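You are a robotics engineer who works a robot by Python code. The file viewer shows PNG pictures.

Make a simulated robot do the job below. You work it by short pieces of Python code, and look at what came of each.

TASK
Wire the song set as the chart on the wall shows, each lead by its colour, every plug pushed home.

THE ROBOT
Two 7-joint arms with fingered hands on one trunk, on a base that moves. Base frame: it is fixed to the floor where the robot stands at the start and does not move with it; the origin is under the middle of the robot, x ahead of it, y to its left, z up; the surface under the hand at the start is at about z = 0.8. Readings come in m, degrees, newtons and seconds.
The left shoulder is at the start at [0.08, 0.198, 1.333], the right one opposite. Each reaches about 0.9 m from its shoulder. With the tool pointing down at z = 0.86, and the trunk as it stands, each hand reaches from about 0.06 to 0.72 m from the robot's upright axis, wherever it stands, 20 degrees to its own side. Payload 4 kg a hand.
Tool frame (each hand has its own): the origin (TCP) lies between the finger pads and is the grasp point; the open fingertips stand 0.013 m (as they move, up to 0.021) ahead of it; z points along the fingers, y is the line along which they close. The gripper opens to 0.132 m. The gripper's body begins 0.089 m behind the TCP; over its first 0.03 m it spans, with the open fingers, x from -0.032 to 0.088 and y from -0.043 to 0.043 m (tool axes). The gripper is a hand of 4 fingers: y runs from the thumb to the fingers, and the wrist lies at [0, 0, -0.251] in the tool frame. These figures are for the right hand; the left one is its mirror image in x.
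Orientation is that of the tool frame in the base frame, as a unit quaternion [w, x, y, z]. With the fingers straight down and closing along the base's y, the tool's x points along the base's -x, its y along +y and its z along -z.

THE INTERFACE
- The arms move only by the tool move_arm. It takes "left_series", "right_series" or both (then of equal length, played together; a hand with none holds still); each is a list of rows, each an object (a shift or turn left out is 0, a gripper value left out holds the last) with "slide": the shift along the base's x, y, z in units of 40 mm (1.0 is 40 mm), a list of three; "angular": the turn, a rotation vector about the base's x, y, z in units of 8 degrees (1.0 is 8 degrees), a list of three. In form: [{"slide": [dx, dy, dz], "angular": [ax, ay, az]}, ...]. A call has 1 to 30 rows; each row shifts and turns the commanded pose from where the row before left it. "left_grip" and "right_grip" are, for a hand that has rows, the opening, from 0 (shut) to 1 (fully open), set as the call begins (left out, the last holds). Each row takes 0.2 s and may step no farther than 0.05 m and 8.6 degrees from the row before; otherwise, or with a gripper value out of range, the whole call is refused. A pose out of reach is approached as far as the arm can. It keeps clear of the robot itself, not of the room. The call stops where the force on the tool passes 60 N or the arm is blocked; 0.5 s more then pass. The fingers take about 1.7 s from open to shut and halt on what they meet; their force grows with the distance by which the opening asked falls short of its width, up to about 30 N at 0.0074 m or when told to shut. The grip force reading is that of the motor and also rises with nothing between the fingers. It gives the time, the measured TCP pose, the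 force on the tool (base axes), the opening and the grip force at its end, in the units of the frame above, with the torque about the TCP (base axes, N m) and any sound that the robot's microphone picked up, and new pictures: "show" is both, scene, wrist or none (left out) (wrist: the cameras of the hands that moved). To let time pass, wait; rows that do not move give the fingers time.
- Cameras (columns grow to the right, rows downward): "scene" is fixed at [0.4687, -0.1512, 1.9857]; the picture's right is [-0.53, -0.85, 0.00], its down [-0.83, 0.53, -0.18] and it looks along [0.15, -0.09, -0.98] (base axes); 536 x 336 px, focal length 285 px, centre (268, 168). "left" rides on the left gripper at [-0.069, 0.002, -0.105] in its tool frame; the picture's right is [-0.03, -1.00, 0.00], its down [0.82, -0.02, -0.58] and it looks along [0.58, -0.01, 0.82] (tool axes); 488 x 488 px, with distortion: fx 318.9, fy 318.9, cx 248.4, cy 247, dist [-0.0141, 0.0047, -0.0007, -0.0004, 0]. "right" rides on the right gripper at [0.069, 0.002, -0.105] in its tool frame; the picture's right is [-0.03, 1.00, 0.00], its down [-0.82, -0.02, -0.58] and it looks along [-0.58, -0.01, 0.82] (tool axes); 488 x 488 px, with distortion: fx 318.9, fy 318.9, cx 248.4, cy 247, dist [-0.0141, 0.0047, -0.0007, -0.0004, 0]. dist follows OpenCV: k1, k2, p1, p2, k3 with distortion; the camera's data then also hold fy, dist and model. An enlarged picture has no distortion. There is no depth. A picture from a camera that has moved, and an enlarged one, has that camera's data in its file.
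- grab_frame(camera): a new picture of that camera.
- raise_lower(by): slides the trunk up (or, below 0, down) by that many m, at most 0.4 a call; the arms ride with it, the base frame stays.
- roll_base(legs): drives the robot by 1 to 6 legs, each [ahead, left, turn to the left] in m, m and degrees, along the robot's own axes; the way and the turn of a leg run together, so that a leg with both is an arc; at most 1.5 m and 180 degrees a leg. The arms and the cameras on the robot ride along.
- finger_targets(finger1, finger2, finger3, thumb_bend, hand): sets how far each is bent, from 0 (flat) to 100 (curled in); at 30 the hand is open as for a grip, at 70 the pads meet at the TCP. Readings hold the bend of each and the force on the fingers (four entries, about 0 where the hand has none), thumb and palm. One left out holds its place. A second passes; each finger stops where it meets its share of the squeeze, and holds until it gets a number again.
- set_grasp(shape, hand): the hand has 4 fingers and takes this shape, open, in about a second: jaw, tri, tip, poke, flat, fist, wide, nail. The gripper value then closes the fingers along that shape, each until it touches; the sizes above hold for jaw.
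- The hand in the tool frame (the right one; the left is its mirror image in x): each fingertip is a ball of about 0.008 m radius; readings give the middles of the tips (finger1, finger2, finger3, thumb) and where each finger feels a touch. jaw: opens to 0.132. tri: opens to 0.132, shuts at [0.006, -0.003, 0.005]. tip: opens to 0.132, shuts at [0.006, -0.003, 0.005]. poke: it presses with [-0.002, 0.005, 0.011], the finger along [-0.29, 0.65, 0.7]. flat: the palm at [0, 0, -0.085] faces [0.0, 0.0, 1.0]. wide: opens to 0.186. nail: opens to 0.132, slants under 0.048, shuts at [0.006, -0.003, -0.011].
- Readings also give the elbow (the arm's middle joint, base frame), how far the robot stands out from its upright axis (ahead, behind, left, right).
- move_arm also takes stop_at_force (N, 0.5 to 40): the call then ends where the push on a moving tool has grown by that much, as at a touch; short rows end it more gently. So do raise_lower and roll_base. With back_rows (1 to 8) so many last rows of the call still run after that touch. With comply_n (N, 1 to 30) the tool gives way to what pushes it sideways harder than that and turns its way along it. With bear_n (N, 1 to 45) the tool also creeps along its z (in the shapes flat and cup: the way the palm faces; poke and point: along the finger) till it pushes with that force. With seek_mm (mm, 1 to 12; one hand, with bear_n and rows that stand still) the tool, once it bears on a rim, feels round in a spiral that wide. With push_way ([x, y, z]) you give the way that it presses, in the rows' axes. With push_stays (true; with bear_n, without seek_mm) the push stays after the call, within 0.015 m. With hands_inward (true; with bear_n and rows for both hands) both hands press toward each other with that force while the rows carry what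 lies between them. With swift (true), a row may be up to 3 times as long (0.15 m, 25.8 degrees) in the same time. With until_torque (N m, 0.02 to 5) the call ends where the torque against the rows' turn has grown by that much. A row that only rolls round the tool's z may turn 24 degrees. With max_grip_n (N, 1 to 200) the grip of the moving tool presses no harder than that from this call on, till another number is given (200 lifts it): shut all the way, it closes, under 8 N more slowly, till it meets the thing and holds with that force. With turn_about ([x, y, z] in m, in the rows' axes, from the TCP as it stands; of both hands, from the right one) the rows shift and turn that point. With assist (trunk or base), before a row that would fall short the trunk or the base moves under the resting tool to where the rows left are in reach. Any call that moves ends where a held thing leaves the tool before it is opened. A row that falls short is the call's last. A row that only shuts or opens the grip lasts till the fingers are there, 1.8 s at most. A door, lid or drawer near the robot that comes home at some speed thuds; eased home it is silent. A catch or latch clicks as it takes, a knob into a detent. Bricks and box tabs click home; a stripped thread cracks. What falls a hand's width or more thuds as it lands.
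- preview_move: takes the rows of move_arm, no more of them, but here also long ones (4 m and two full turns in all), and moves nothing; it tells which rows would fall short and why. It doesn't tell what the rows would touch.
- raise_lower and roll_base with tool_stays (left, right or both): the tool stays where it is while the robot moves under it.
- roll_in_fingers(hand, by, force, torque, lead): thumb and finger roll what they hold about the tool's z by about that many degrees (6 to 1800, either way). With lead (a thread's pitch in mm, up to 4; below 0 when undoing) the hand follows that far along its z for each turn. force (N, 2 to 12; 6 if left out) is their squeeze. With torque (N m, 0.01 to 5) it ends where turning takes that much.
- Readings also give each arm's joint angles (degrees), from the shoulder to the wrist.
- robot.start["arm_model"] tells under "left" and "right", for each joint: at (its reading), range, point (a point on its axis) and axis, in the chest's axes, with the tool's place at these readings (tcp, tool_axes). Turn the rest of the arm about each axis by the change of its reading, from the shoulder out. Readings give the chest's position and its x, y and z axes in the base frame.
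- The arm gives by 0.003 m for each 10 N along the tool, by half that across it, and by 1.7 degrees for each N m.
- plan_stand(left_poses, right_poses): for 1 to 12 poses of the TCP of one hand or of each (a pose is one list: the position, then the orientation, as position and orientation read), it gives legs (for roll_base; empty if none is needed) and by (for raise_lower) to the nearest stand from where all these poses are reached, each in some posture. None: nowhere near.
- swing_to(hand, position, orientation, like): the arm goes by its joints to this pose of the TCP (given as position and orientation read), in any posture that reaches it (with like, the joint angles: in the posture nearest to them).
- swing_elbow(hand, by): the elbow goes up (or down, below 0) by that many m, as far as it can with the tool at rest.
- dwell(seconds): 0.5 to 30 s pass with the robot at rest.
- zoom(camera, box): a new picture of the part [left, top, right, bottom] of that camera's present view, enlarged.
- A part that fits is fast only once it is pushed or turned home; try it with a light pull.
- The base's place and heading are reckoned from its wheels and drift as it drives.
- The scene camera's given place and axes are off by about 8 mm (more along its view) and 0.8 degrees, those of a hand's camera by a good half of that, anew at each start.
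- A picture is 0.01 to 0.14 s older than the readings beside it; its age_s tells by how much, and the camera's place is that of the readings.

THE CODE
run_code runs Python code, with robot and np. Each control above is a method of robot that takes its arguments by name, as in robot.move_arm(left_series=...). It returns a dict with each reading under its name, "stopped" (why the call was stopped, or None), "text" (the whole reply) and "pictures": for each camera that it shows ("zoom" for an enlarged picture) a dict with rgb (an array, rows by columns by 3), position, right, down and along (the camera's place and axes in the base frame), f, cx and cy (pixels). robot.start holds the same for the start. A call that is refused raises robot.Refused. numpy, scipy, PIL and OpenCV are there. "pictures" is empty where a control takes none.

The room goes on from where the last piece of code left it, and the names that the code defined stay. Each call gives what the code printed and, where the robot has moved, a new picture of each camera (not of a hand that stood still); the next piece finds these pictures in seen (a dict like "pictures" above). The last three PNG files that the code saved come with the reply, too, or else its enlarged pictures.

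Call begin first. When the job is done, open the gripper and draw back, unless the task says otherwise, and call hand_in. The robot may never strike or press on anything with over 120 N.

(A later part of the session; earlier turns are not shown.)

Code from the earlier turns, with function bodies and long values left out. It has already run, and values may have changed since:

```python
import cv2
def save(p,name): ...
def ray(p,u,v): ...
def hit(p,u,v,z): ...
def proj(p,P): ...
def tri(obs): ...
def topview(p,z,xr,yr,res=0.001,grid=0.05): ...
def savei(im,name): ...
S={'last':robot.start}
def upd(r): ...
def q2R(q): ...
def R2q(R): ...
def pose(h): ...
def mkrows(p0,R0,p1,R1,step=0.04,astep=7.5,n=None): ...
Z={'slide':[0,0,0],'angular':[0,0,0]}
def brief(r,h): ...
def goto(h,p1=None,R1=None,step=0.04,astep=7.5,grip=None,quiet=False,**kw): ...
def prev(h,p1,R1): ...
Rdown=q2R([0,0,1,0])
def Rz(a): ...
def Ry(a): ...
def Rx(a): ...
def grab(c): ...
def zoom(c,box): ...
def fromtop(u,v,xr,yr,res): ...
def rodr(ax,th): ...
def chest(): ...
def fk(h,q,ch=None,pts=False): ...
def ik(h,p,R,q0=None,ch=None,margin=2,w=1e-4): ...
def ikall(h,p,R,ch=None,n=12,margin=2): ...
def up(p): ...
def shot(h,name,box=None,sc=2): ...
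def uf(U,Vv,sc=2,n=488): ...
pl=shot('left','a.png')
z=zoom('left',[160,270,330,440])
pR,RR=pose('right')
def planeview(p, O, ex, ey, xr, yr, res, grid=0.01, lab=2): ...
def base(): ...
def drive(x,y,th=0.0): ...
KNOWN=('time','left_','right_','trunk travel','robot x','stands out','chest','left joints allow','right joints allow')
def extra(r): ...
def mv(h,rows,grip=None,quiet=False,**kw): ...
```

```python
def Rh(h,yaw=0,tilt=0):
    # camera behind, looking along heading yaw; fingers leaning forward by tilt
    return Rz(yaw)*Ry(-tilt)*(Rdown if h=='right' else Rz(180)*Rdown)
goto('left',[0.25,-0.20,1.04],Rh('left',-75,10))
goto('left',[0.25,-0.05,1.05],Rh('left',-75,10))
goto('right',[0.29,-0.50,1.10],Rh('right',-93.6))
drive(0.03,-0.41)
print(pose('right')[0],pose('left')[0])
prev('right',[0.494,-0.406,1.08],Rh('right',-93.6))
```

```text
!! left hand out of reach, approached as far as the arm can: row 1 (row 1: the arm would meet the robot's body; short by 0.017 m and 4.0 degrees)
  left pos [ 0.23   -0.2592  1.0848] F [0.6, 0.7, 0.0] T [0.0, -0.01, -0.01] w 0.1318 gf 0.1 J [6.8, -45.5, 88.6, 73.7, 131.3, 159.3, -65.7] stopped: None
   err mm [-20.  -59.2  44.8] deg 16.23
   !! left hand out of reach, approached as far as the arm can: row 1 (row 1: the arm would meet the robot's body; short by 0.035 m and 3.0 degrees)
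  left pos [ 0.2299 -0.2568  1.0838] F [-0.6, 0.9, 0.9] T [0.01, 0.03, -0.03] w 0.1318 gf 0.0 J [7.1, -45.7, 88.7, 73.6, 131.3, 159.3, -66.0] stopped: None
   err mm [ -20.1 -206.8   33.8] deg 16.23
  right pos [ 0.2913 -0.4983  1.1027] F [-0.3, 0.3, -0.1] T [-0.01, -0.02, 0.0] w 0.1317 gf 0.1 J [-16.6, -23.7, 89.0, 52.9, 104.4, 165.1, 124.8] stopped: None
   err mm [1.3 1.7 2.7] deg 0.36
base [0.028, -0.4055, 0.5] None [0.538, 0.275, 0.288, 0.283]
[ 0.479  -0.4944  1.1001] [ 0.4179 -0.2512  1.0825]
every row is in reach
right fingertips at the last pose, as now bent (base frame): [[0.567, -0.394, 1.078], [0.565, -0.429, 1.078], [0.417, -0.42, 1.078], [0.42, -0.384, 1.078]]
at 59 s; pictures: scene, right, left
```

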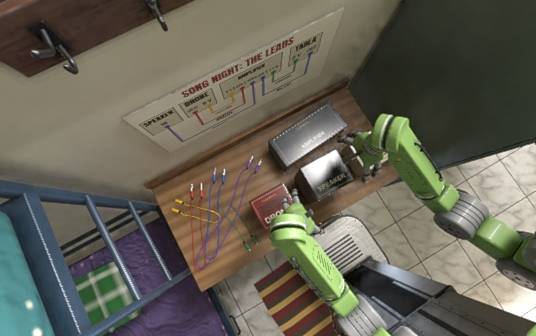

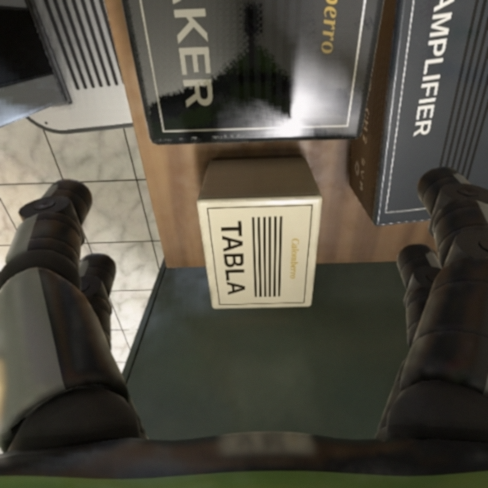

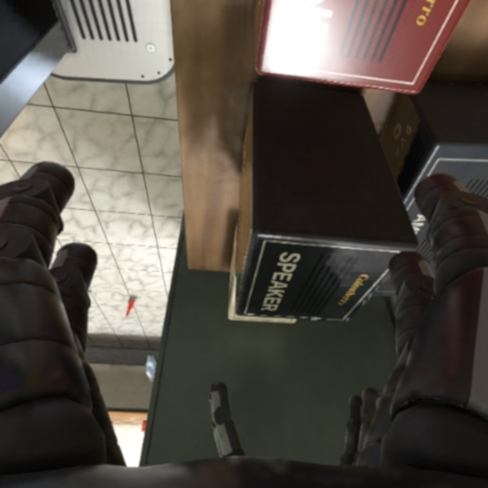

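```python
class Short(Exception): pass
def go(h,p1=None,R1=None,tol=0.008,**kw):
    r=goto(h,p1,R1,**kw)
    p,R=pose(h)
    if r['stopped'] or (p1 is not None and np.linalg.norm(p-np.array(p1))>tol) or (R1 is not None and np.degrees((R*R1.inv()).magnitude())>3):
        raise Short('%s short/stopped: %s'%(h,r['stopped']))
    return r
go('left',[0.49,-0.22,1.08],Rh('left',-80,15))
go('left',[0.48,-0.06,1.05],Rh('left',-85,10))
go('right',[0.494,-0.406,1.08],Rh('right',-93.6))
r=upd(robot.set_grasp(shape='wide',hand='right')); print(r['right_width'],r['right_fingertips'])
pl=shot('left','a.png')
```

```text
left pos [ 0.4903 -0.2217  1.082 ] F [0.1, -0.6, -0.2] T [-0.03, 0.01, 0.0] w 0.1318 gf 0.1 J [7.8, -25.0, 80.9, 61.8, 129.4, 156.4, -57.8] stopped: None
   err mm [ 0.3 -1.7  2. ] deg 0.1
  left pos [ 0.4805 -0.0593  1.0528] F [-0.7, 0.8, -0.2] T [-0.01, -0.01, -0.01] w 0.1318 gf 0.1 J [27.4, -17.2, 80.7, 46.7, 128.5, 149.8, -80.1] stopped: None
   err mm [0.5 0.7 2.8] deg 0.5
  right pos [ 0.4948 -0.4058  1.0824] F [-0.6, 0.6, -0.2] T [0.0, 0.02, -0.04] w 0.1317 gf 0.0 J [-26.9, -8.4, 75.7, 48.3, 113.4, 155.5, 144.0] stopped: None
   err mm [0.8 0.2 2.4] deg 0.23
0.1859 [[0.0171, 0.1024, -0.0123], [-0.018, 0.103, -0.0121], [-0.0175, -0.1021, -0.0127], [0.018, -0.1014, -0.014]]
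at 66 s; pictures: scene, right, left, a.png
```

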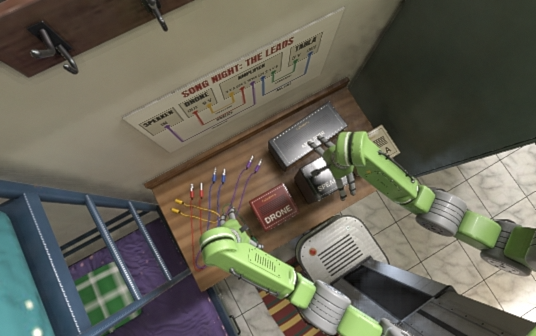

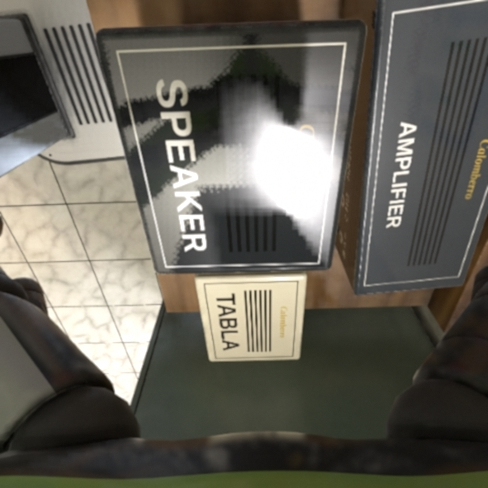

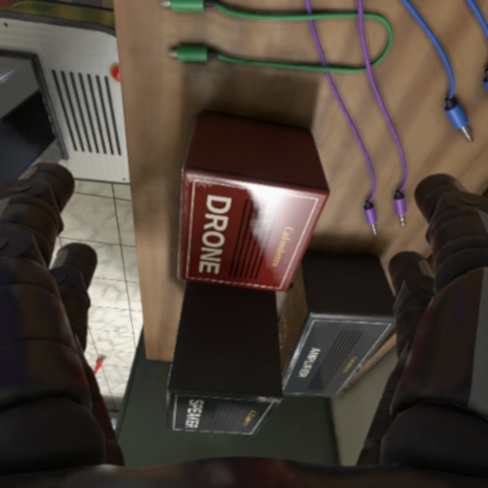

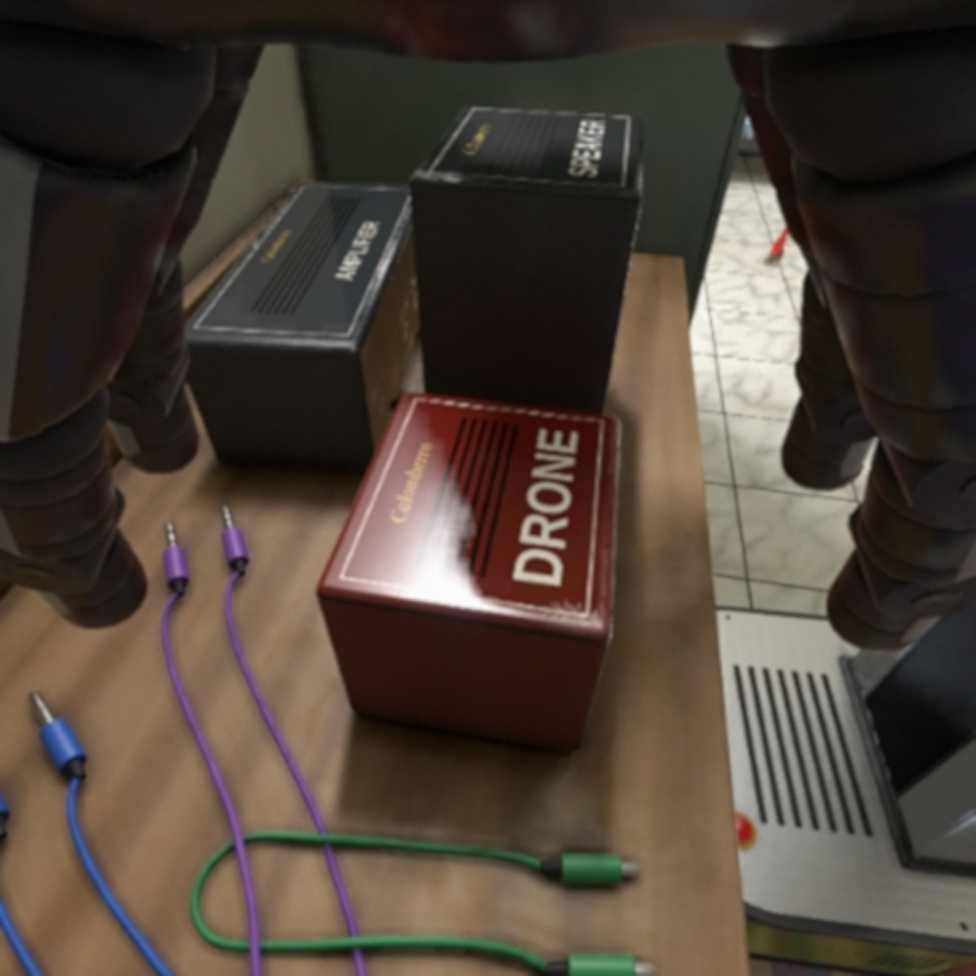

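```python
pr=grab('right')
C=np.array([hit(pr,u,v,1.013) for u,v in [(96,29),(368,19),(330,271),(156,273)]]); print(np.round(C,4),C.mean(0))
print(np.degrees(np.arctan2(*(C[1]-C[0])[[1,0]])),np.degrees(np.arctan2(*(C[2]-C[3])[[1,0]])),np.linalg.norm(C[1]-C[0]),np.linalg.norm(C[2]-C[1]))
savei(topview(pr,1.015,(0.40,0.60),(-0.52,-0.30),0.0004,0.02),'a.png')
r=mv('right',[Z]*4,grip=0.155/0.186); print(r['right_fingertips'])
```

```text
[[ 0.4315 -0.3334  1.013 ]
 [ 0.5549 -0.3401  1.013 ]
 [ 0.5469 -0.4869  1.013 ]
 [ 0.4224 -0.4782  1.013 ]] [ 0.48890671 -0.40966636  1.013     ]
-3.1298690533794384 -4.003887125000832 0.12354979137531248 0.14704292291565413
  right pos [ 0.4957 -0.4068  1.0816] F [-0.3, -0.5, -0.1] T [0.02, -0.01, 0.01] w 0.154 gf 0.1 J [-26.9, -8.6, 75.8, 48.4, 113.2, 155.7, 143.9] stopped: None
[[0.0188, 0.0848, -0.001], [-0.0181, 0.0853, -0.0012], [-0.0176, -0.0853, -0.0003], [0.0186, -0.0862, -0.0017]]
at 68 s; pictures: scene, right, a.png
```

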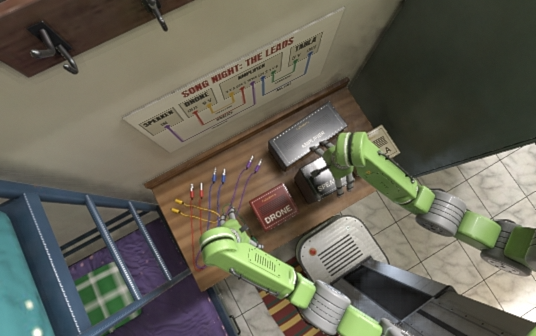

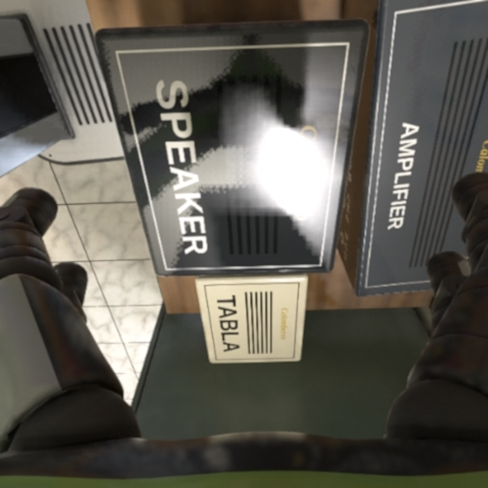

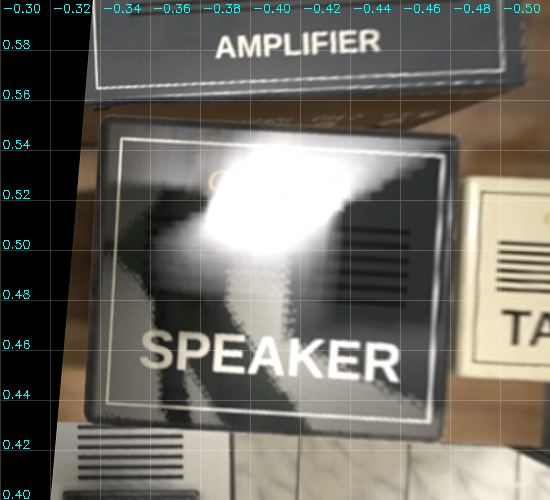

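```python
go('right',[0.489,-0.4095,1.04],Rh('right',-93.6))
r=goto('right',[0.489,-0.4095,0.988],Rh('right',-93.6),step=0.015,stop_at_force=6)
if not r['stopped']:
    r=mv('right',[Z]*8,grip=0); print(r['right_fingertips'],r['right_finger forces'],r['right_mean force'])
pl=shot('left','a.png')
```

```text
right pos [ 0.487  -0.408   1.0397] F [-0.6, 0.1, -0.6] T [0.02, 0.01, -0.01] w 0.1539 gf 0.2 J [-27.0, -9.2, 65.4, 57.4, 118.7, 149.6, 149.6] stopped: None
   err mm [-2.   1.5 -0.3] deg 0.27
  right pos [ 0.4902 -0.4086  0.9916] F [-1.4, -0.6, 1.4] T [-0.02, 0.13, -0.03] w 0.1541 gf 0.0 J [-26.7, -6.3, 53.5, 61.9, 126.1, 140.2, 156.7] stopped: None
   err mm [1.2 0.9 3.6] deg 0.24
  right pos [ 0.4905 -0.4086  0.9921] F [-1.6, -0.7, 2.9] T [-0.01, 0.07, 0.0] w 0.1428 gf 5.0 J [-26.7, -6.3, 53.5, 61.9, 126.0, 140.3, 156.6] stopped: None
[[0.0184, 0.0739, 0.0048], [-0.018, 0.076, 0.005], [-0.0178, -0.0843, -0.0016], [0.0182, -0.0835, -0.0014]] [5.7, 5.5, 4.6, 0.1, 6.9, 0.0] [-0.44, 0.23, 2.36]
at 74 s; pictures: scene, right, a.png
```

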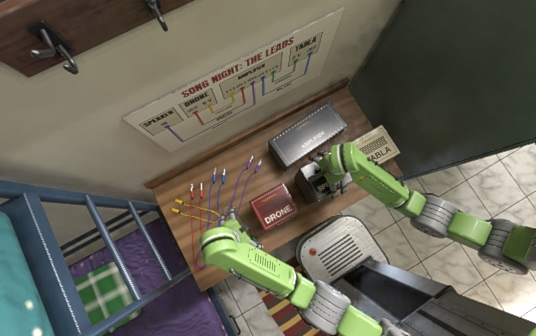

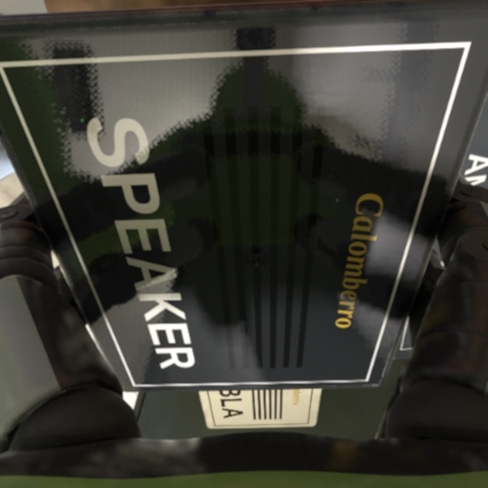

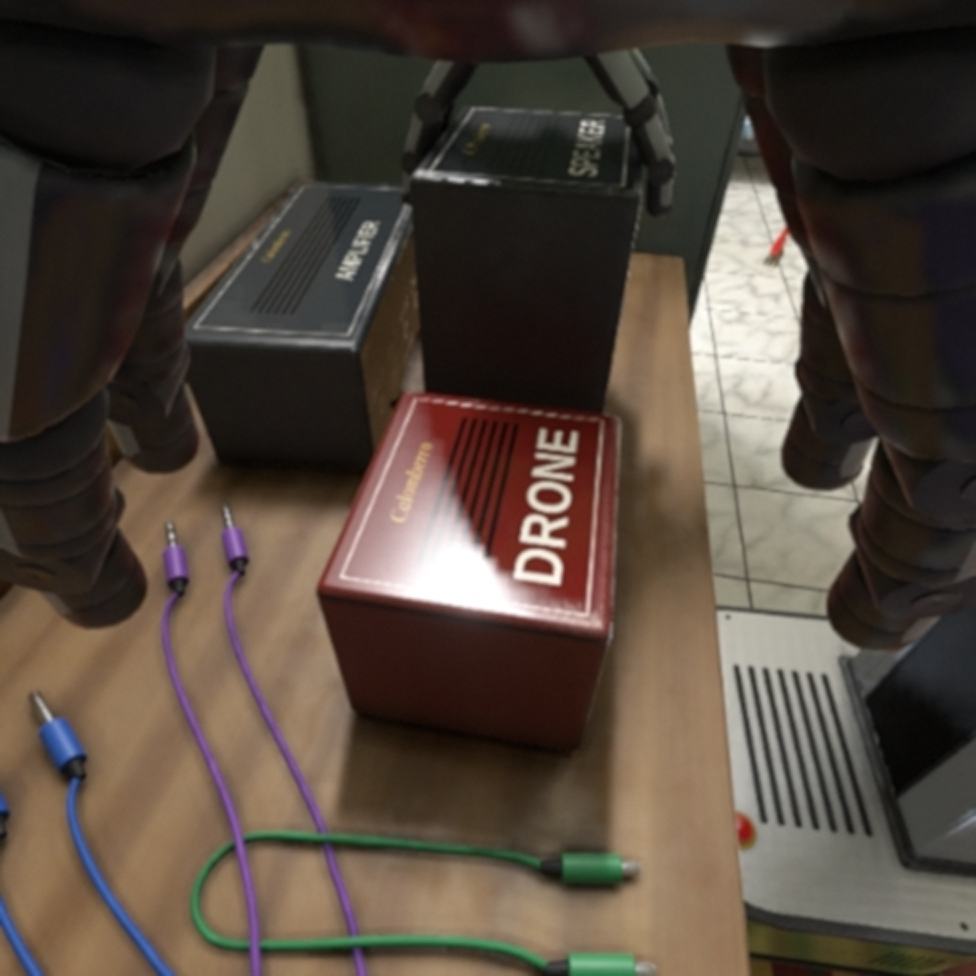

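```python
pr=grab('right'); pR,RR=pose('right')
C=np.array([hit(pr,u,v,1.015) for u,v in [(1,67),(468,43),(368,384),(133,385)]]); print(np.round(C,4),C.mean(0), RR.inv().apply(C.mean(0)-pR))
print(np.round(RR.inv().apply(C-pR),4))
r=mv('right',[Z]*4,grip=0.16/0.186)
z=zoom('left',[140,340,300,480]); savei(cv2.resize(up(z),None,fx=2,fy=2,interpolation=cv2.INTER_CUBIC),'a.png')
```

```text
[[ 0.4385 -0.3402  1.015 ]
 [ 0.5432 -0.3452  1.015 ]
 [ 0.5376 -0.4769  1.015 ]
 [ 0.4301 -0.468   1.015 ]] [ 0.48734372 -0.40755667  1.015     ] [ 0.00086258 -0.00325208 -0.02289412]
[[ 0.0649 -0.0565 -0.0227]
 [ 0.0668  0.0484 -0.0229]
 [-0.065   0.0515 -0.0231]
 [-0.0632 -0.0564 -0.0229]]
  right pos [ 0.4895 -0.4092  0.9894] F [0.4, -0.6, 0.9] T [0.04, 0.06, -0.03] w 0.1588 gf 0.0 J [-26.7, -6.3, 52.8, 62.3, 126.6, 139.6, 157.2] stopped: None
at 76 s; pictures: scene, right, a.png
```

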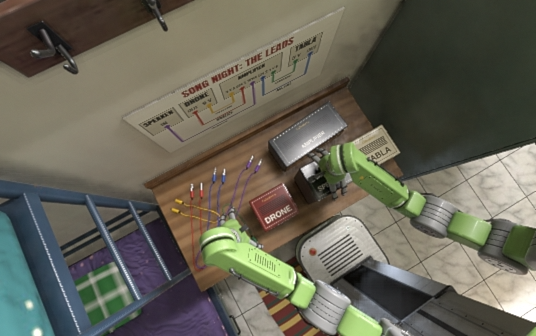

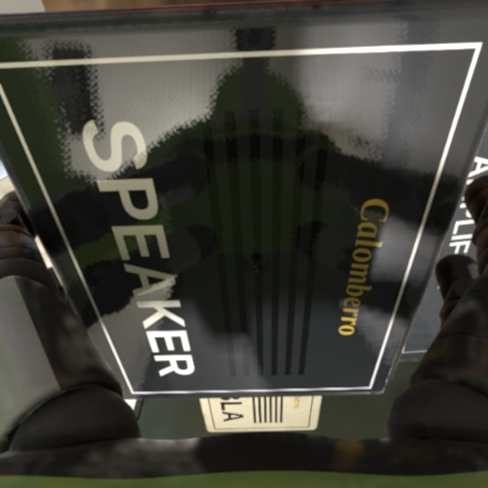

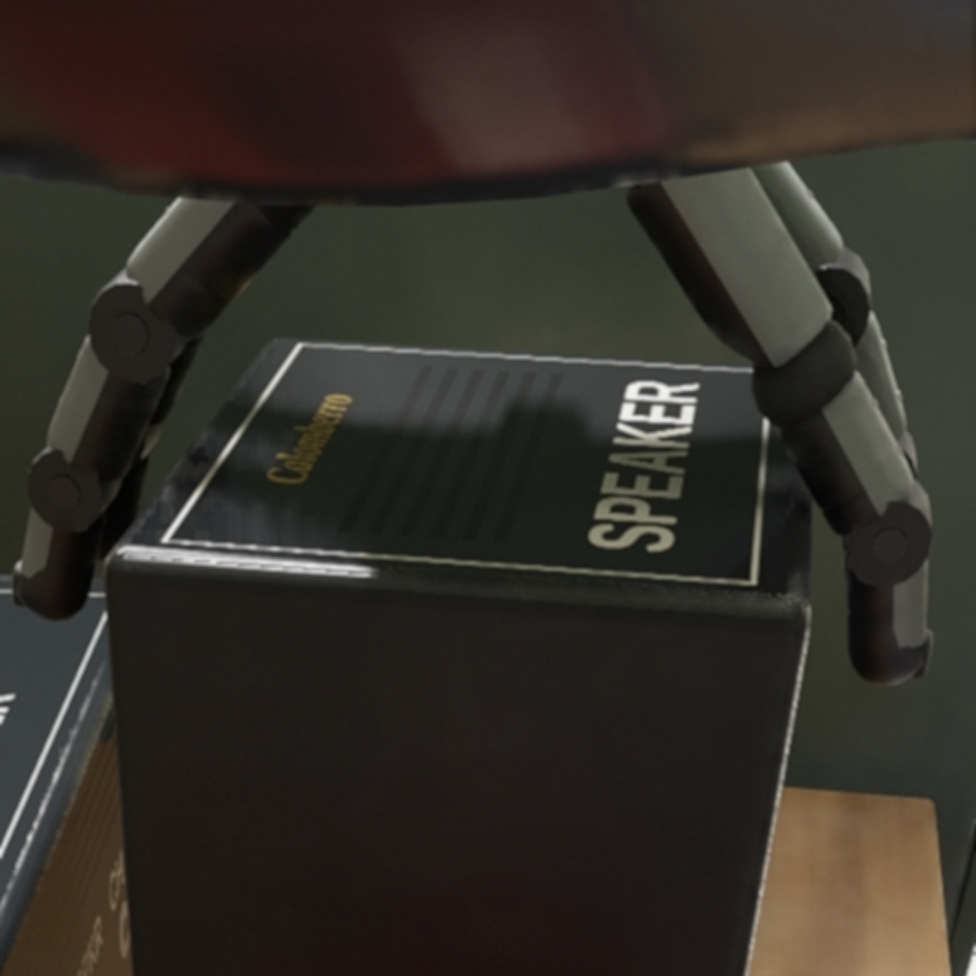

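```python
def settle(h,p1,R1=None,n=2,tol=0.0005):
    for i in range(n):
        p,R=pose(h)
        if R1 is None: R1=R
        if np.linalg.norm(p-p1)<tol and np.degrees((R*R1.inv()).magnitude())<0.3: break
        r=mv(h,mkrows(p,R,p1,R1,0.02,4)+[Z],quiet=True)
    p,R=pose(h); print('  settled',np.round(p,4),'err',np.round((p-p1)*1000,1),round(np.degrees((R*R1.inv()).magnitude()),2))
settle('right',np.array([0.4865,-0.4085,1.004]),Rh('right',-93.6),n=3)
r=mv('right',[Z]*8,grip=0); print(r['right_fingertips'],r['right_finger forces'],r['right_mean force'])
z=zoom('left',[140,340,300,480]); savei(cv2.resize(up(z),None,fx=2,fy=2,interpolation=cv2.INTER_CUBIC),'a.png')
```

```text
settled [ 0.4877 -0.408   1.0033] err [ 1.2  0.5 -0.7] 0.17
  right pos [ 0.4856 -0.4082  1.0051] F [-1.7, 0.0, 3.3] T [0.02, -0.05, 0.01] w 0.1271 gf 30.1 J [-27.1, -7.2, 56.7, 62.0, 122.3, 145.0, 153.2] stopped: None
[[0.0175, 0.069, 0.0067], [-0.0179, 0.0683, 0.0057], [-0.0177, -0.0717, 0.0046], [0.0183, -0.0719, 0.0052]] [33.2, 32.1, 30.7, 0.0, 34.4, 0.0] [-0.45, -0.12, 1.87]
at 82 s; pictures: scene, right, a.png
```

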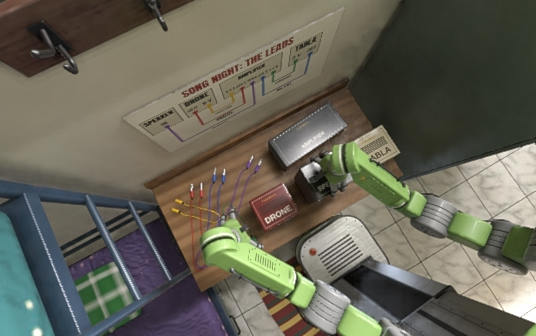

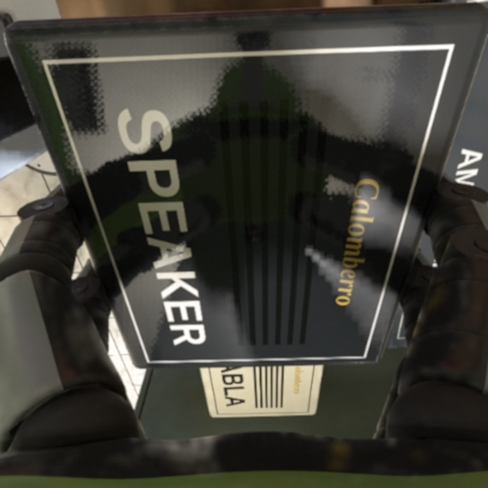

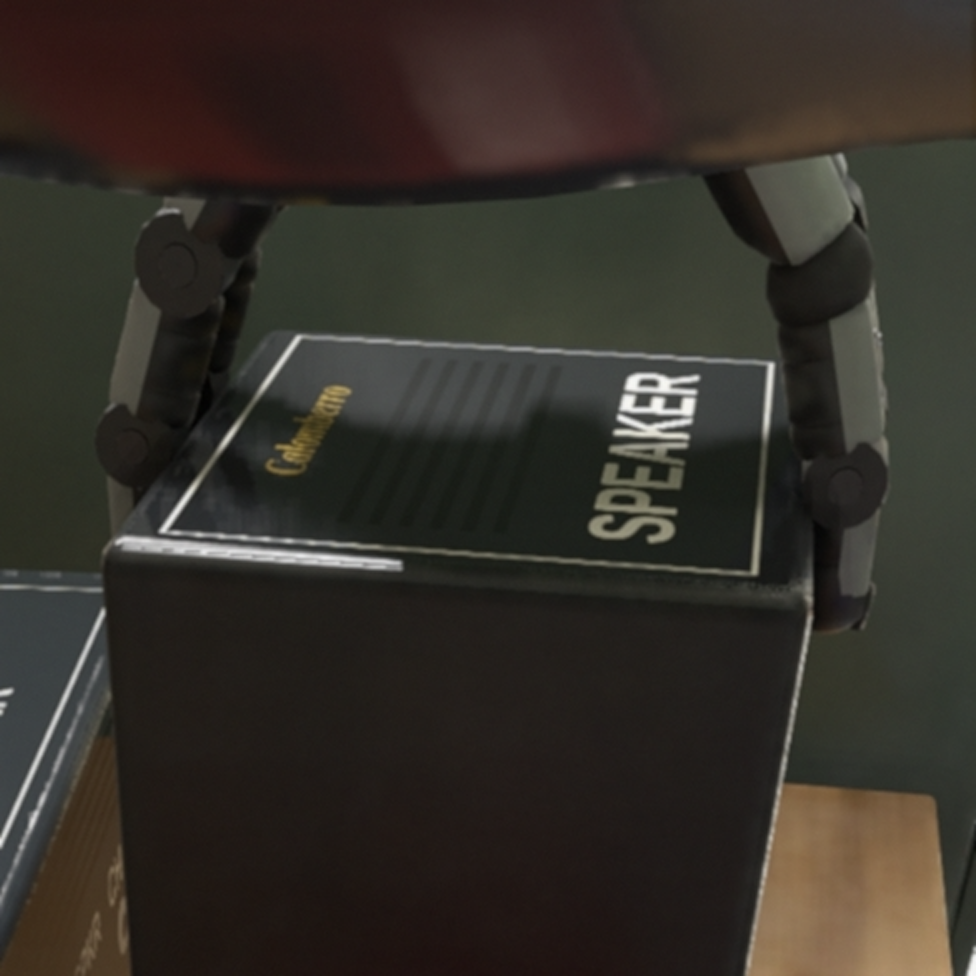

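```python
spk_home_tcp=pose('right')[0].copy()
def sl(dx=0,dy=0,dz=0,n=1): return [{'slide':[dx/n/0.04,dy/n/0.04,dz/n/0.04],'angular':[0,0,0]} for _ in range(n)]
r=mv('right',sl(dz=0.014,n=5),stop_at_force=32)
r=upd(robot.dwell(seconds=1.0)); brief(r,'right'); print(r['right_mean force'],r['right_fingertips'])
pr=grab('right')
C=np.array([hit(pr,u,v,1.025) for u,v in [(43,61),(454,45),(365,358),(147,362)]])
z=zoom('left',[140,260,320,440]); savei(cv2.resize(up(z),None,fx=2,fy=2,interpolation=cv2.INTER_CUBIC),'a.png')
```

```text
right pos [ 0.4864 -0.4096  1.01  ] F [0.6, 0.1, -21.8] T [-0.08, -0.06, 0.02] w 0.1271 gf 29.8 J [-27.3, -7.9, 58.3, 61.6, 120.7, 146.8, 151.9] stopped: None
  right pos [ 0.4875 -0.4079  1.0191] F [0.3, -0.5, -21.4] T [-0.03, -0.02, -0.01] w 0.127 gf 29.9 J [-27.2, -8.2, 60.0, 61.0, 119.5, 148.3, 150.6] stopped: None
[0.15, -0.24, -21.65] [[0.0175, 0.069, 0.0067], [-0.0179, 0.0683, 0.0057], [-0.0177, -0.0717, 0.0046], [0.0183, -0.0719, 0.0052]]
at 85 s; pictures: scene, right, a.png
```

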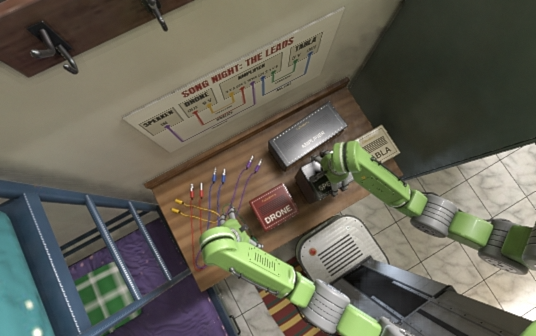

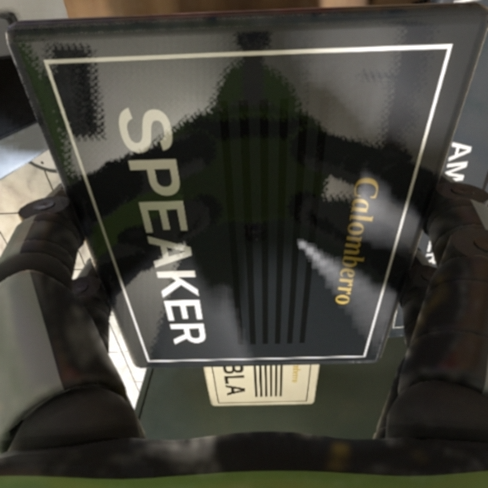

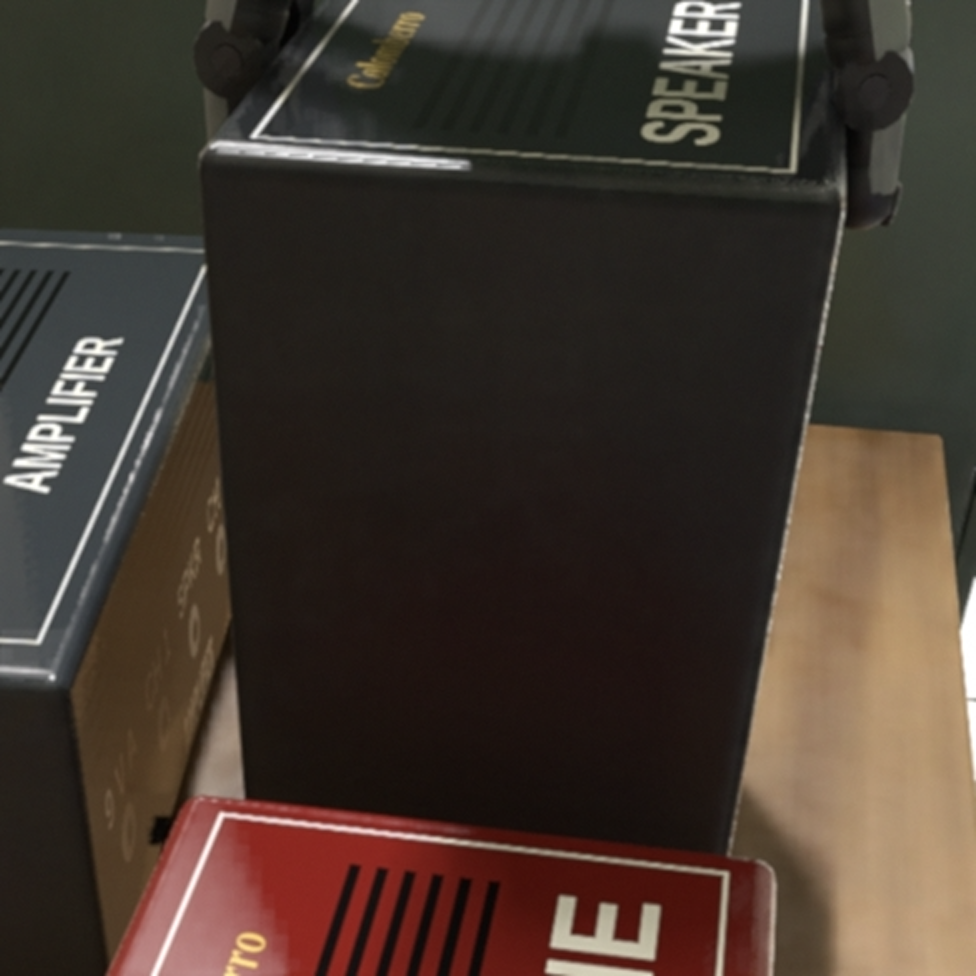

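```python
def frame_pts(p):
    g=cv2.cvtColor(p['rgb'],cv2.COLOR_RGB2GRAY).astype(float)
    out=[]
    for c in (100,400):
        col=g[35:80,c-5:c+5].mean(1); col=np.clip(col-np.percentile(col,80),0,None); out.append(round((col*np.arange(35,80)).sum()/col.sum(),2))
    for c in (200,340):
        col=g[352:366,c-5:c+5].mean(1); col=np.clip(col-np.percentile(col,50),0,None); out.append(round((col*np.arange(352,366)).sum()/col.sum(),2))
    return out
print(frame_pts(grab('right')))
r=upd(robot.dwell(seconds=6)); print(frame_pts(grab('right')), r['right_mean force'])
p,R=pose('right')
Rs=Rh('right',-93.6)
rows=mkrows(p,R,[0.487,-0.408,1.135],Rs,0.03)+mkrows(np.array([0.487,-0.408,1.135]),Rs,[0.685,-0.708,1.135],Rs,0.03)
print(robot.preview_move(right_series=rows)['text'])
rows+=mkrows(np.array([0.685,-0.708,1.135]),Rs,[0.685,-0.708,1.0],Rs,0.03)
print(robot.preview_move(right_series=rows)['text'])
for pp in ([0.487,-0.408,1.135],[0.55,-0.5,1.135],[0.685,-0.708,1.135],[0.685,-0.708,1.005]):
    q,e,a=ik('right',np.array(pp),Rs,margin=0); print(np.round(q),round(e,4),round(a,1),np.round(fk('right',q,pts=True)[2][2:6],3).tolist())
```

```text
[np.float64(59.24), np.float64(47.5), np.float64(359.68), np.float64(356.77)]
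[np.float64(59.29), np.float64(47.48), np.float64(359.67), np.float64(356.8)] [-0.02, 0.01, -21.65]
every row is in reach
right fingertips at the last pose, as now bent (base frame): [[0.755, -0.694, 1.129], [0.753, -0.73, 1.129], [0.613, -0.722, 1.129], [0.614, -0.686, 1.129]]
every row is in reach
right fingertips at the last pose, as now bent (base frame): [[0.755, -0.694, 0.994], [0.753, -0.73, 0.994], [0.613, -0.722, 0.994], [0.614, -0.686, 0.994]]
[-27. -11.  93.  36. 106. 164. 137.] 0.0 0.0 [[0.081, -0.619, 1.263], [0.233, -0.54, 1.275], [0.325, -0.493, 1.289], [0.487, -0.408, 1.386]]
[-13.  -2.  88.  32. 110. 159. 127.] 0.0 0.0 [[0.103, -0.606, 1.26], [0.269, -0.567, 1.281], [0.37, -0.543, 1.293], [0.55, -0.5, 1.386]]
[ 10.  43.  39.  28. 124. 142. 118.] 0.0 0.0 [[0.222, -0.624, 1.303], [0.391, -0.655, 1.316], [0.493, -0.673, 1.315], [0.685, -0.708, 1.386]]
[ 10.  41.  24.  32. 140. 118. 133.] 0.0 0.0 [[0.218, -0.624, 1.3], [0.383, -0.653, 1.26], [0.482, -0.671, 1.234], [0.685, -0.708, 1.256]]
at 91 s; pictures: scene
```

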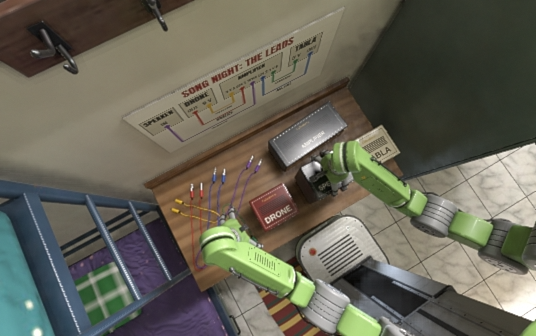

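```python
go('right',[0.487,-0.408,1.137],Rs,step=0.012)
print(frame_pts(grab('right')))
go('right',[0.60,-0.55,1.14],Rs,step=0.015)
print(frame_pts(grab('right')))
pl=shot('left','a.png')
```

```text
right pos [ 0.4861 -0.4082  1.1359] F [-1.2, 0.9, -21.6] T [-0.02, -0.05, 0.0] w 0.1269 gf 29.7 J [-27.3, -11.3, 93.7, 35.7, 105.1, 164.6, 136.3] stopped: None
   err mm [-0.9 -0.2 -1.1] deg 0.17
[np.float64(59.07), np.float64(47.33), np.float64(358.88), np.float64(356.03)]
  right pos [ 0.6017 -0.5498  1.1396] F [-0.1, 0.0, -21.4] T [0.0, -0.03, -0.03] w 0.1269 gf 30.4 J [-6.2, 10.2, 78.8, 25.4, 117.5, 150.8, 127.5] stopped: None
   err mm [ 1.7  0.2 -0.4] deg 0.42
[np.float64(58.8), np.float64(47.01), np.float64(358.85), np.float64(355.82)]
at 96 s; pictures: scene, right, a.png
```

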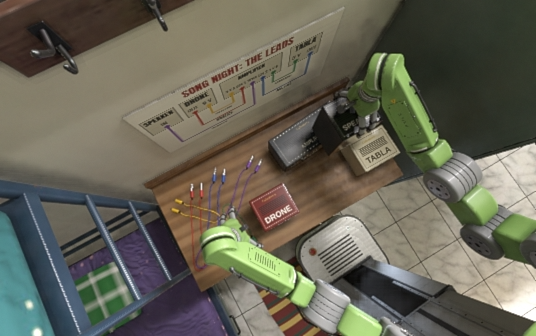

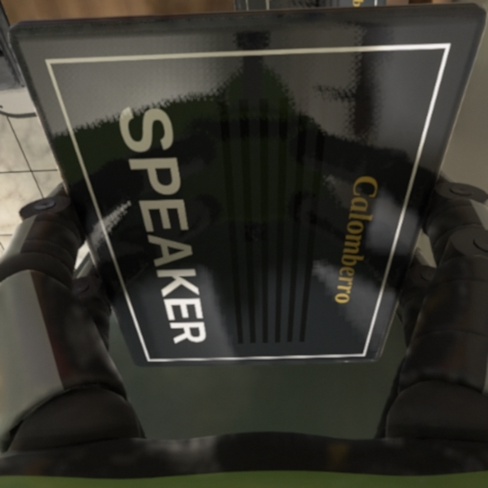

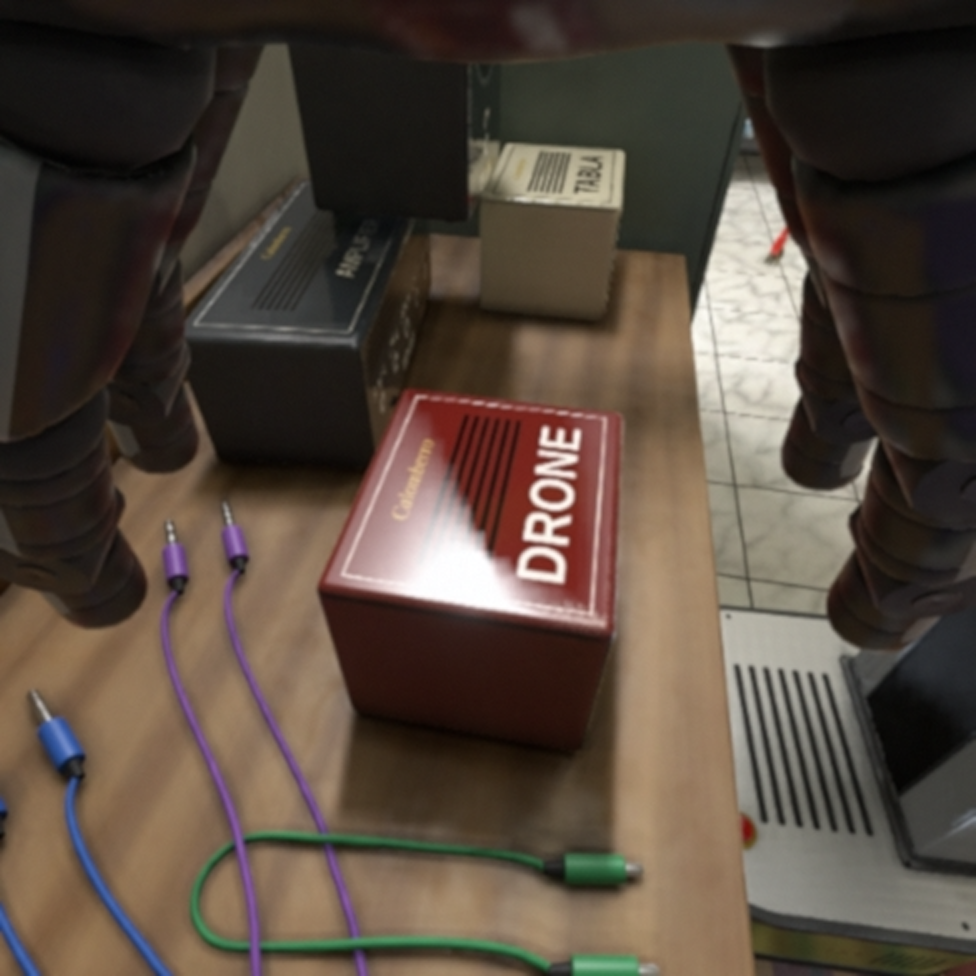

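```python
go('right',[0.680,-0.706,1.135],Rs,step=0.015)
print(frame_pts(grab('right')))
z=zoom('scene',[290,70,410,190]); savei(cv2.resize(z['rgb'],None,fx=2,fy=2,interpolation=cv2.INTER_CUBIC),'b.png')
z=zoom('left',[220,340,380,480]); savei(cv2.resize(up(z),None,fx=2,fy=2,interpolation=cv2.INTER_CUBIC),'a.png')
```

```text
right pos [ 0.6799 -0.7057  1.1363] F [-0.8, -1.3, -22.2] T [-0.09, -0.02, 0.01] w 0.1268 gf 29.7 J [10.1, 38.2, 49.5, 20.5, 127.5, 138.2, 121.1] stopped: None
   err mm [-0.1  0.3  1.3] deg 0.17
[np.float64(58.64), np.float64(46.8), np.float64(358.46), np.float64(354.98)]
at 100 s; pictures: scene, right, b.png, a.png
```

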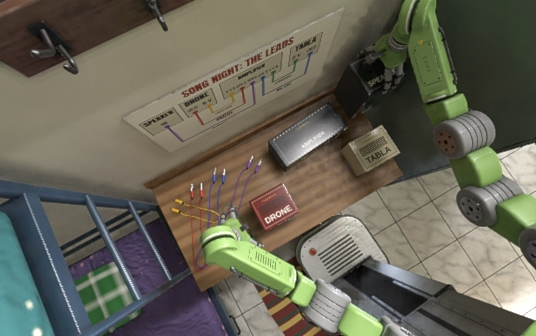

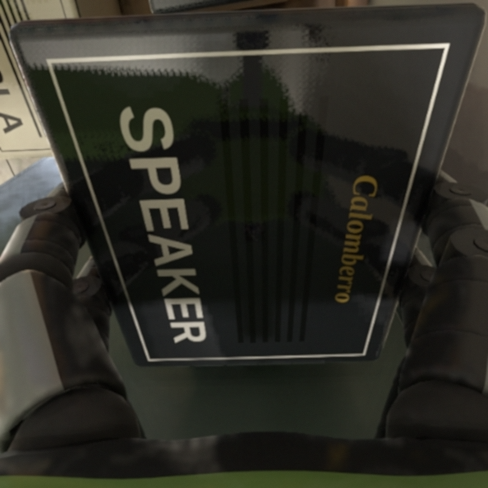

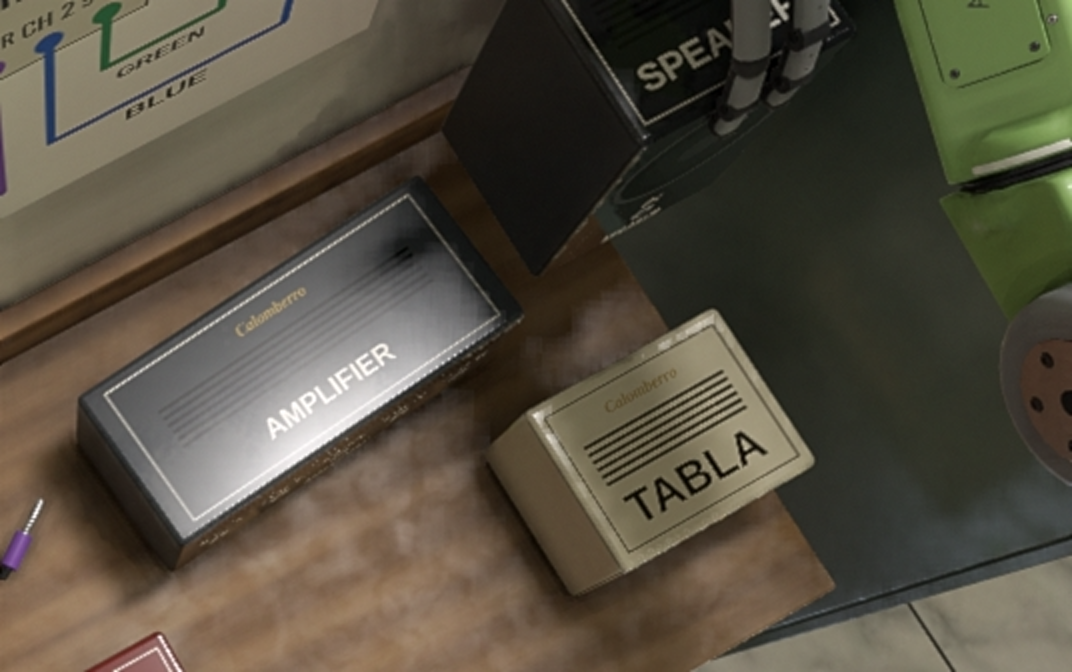

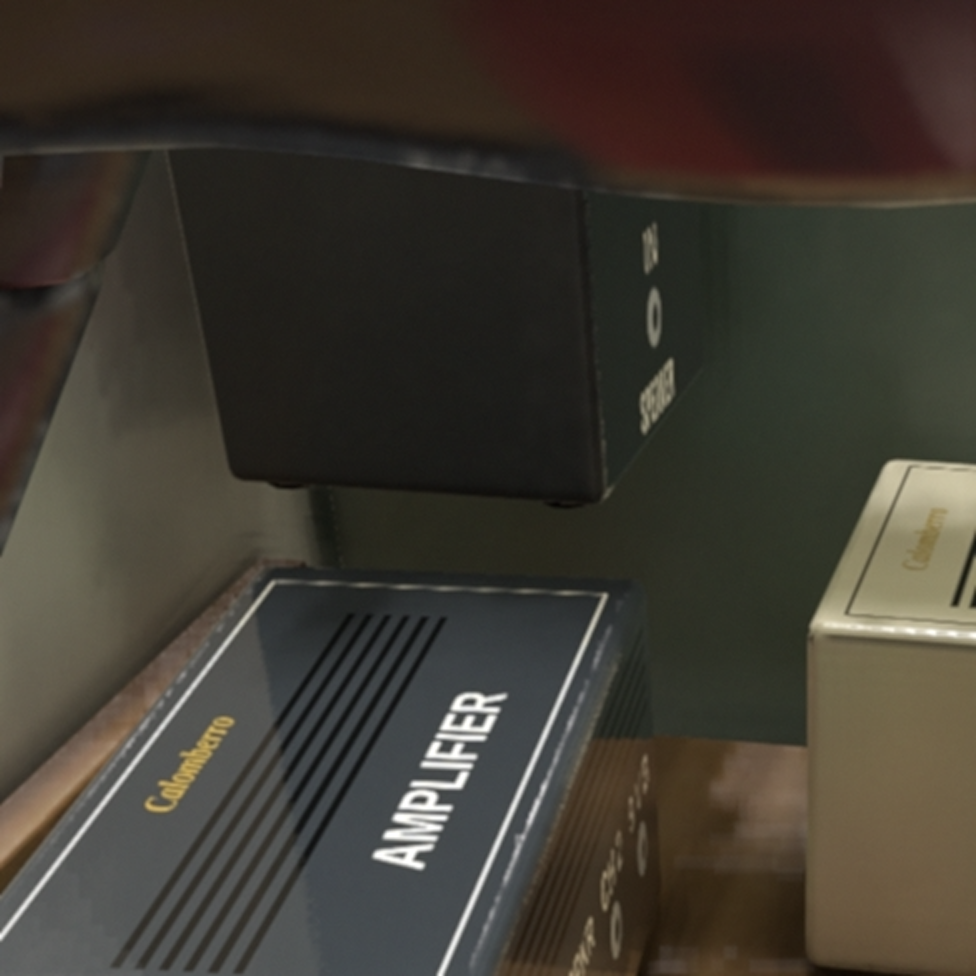

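```python
zs=zoom('scene',[290,70,410,190])
for n,(u,v,zz) in dict(sFL=(537,274,0.936),sBL=(443,130,0.936),aFR=(523,315,0.91),aBR=(416,177,0.91),e1=(608,240,0.8),e2=(833,585,0.8),e3=(668,330,0.8),rail=(380,175,0.8),tabBR=(716,309,0.915),tabBL=(533,410,0.915),tabFR=(814,462,0.915)).items():
    print(n,np.round(hit(zs,u/2,v/2,zz),4))
```

```text
sFL [ 0.6219 -0.623   0.936 ]
sBL [ 0.7436 -0.6283  0.936 ]
aFR [ 0.6062 -0.6089  0.91  ]
aBR [ 0.7313 -0.6035  0.91  ]
e1 [ 0.6349 -0.7471  0.8   ]
e2 [ 0.3226 -0.7308  0.8   ]
e3 [ 0.5505 -0.7436  0.8   ]
rail [ 0.7746 -0.6267  0.8   ]
tabBR [ 0.537  -0.7236  0.915 ]
tabBL [ 0.5457 -0.5731  0.915 ]
tabFR [ 0.4123 -0.7153  0.915 ]
at 100 s; pictures: 122_zoom.png
```

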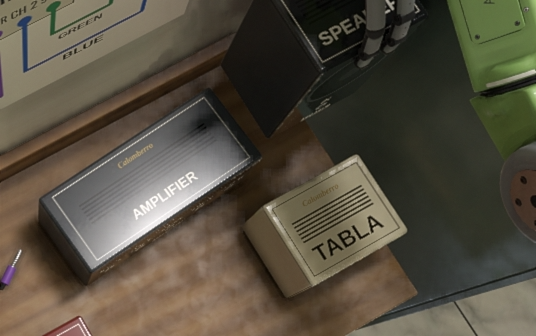

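```python
Rp=Rh('right',-89.6)
go('right',[0.682,-0.695,1.13],Rp,step=0.01)
r=goto('right',[0.682,-0.695,1.02],Rp,step=0.008,stop_at_force=8)
print(frame_pts(grab('right')))
z=zoom('scene',[290,70,410,190]); savei(cv2.resize(z['rgb'],None,fx=2,fy=2,interpolation=cv2.INTER_CUBIC),'b.png')
```

```text
right pos [ 0.6813 -0.6942  1.1296] F [0.3, -0.3, -22.1] T [-0.03, -0.01, -0.01] w 0.1268 gf 30.6 J [9.1, 37.8, 49.1, 20.8, 128.1, 137.0, 119.0] stopped: None
   err mm [-0.7  0.8 -0.4] deg 0.18
  right pos [ 0.6818 -0.6968  1.02  ] F [-0.1, -1.3, -20.4] T [-0.04, -0.02, 0.02] w 0.1268 gf 29.8 J [9.1, 36.3, 33.7, 27.1, 139.1, 119.8, 129.6] stopped: None
   err mm [-0.2 -1.8  0. ] deg 0.34
[np.float64(57.75), np.float64(46.74), np.float64(358.16), np.float64(354.1)]
at 106 s; pictures: scene, right, b.png
```

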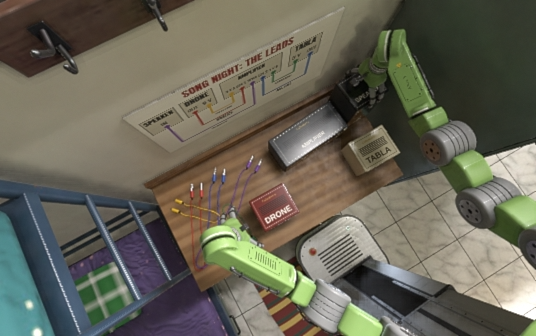

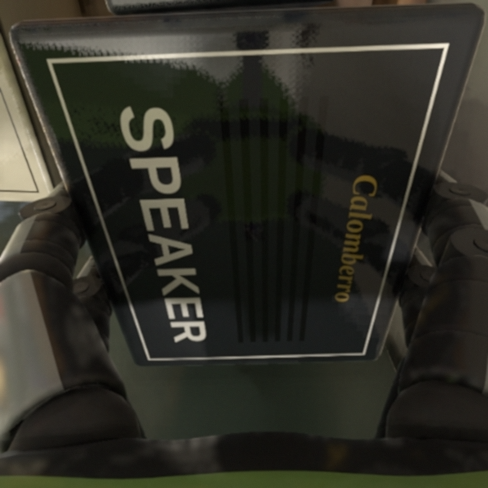

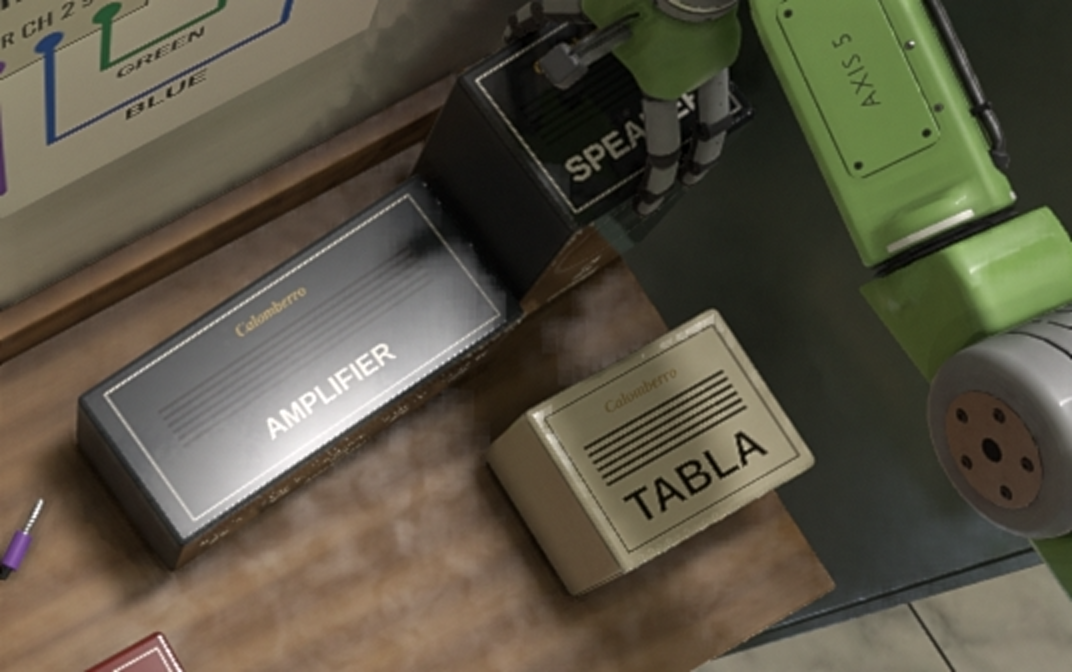

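```python
r=mv('right',sl(dz=-0.022,n=11),stop_at_force=15)
r=upd(robot.dwell(seconds=0.6)); brief(r,'right'); print(r['right_mean force'])
```

```text
!! stopped in row 11 (right hand): the force on the tool changed by as much as was asked; the commanded pose now lies on the row's line, as far along as the tool got
  right pos [ 0.6828 -0.6951  1.0092] F [-0.8, -1.3, -16.5] T [-0.02, -0.04, 0.05] w 0.1268 gf 29.7 J [9.1, 37.5, 30.9, 27.2, 140.3, 117.8, 130.6] stopped: stopped in row 11 (right hand): the force on the tool changed by as much as was asked; the commanded pose now lies on the row's line, as far along as the tool got
  right pos [ 0.6814 -0.696   1.0079] F [0.3, -0.4, -19.2] T [-0.06, -0.02, 0.03] w 0.1268 gf 30.0 J [9.1, 36.7, 31.5, 27.7, 140.1, 117.9, 130.6] stopped: None
[-1.23, -1.48, -17.25]
at 109 s; pictures: scene, right
```

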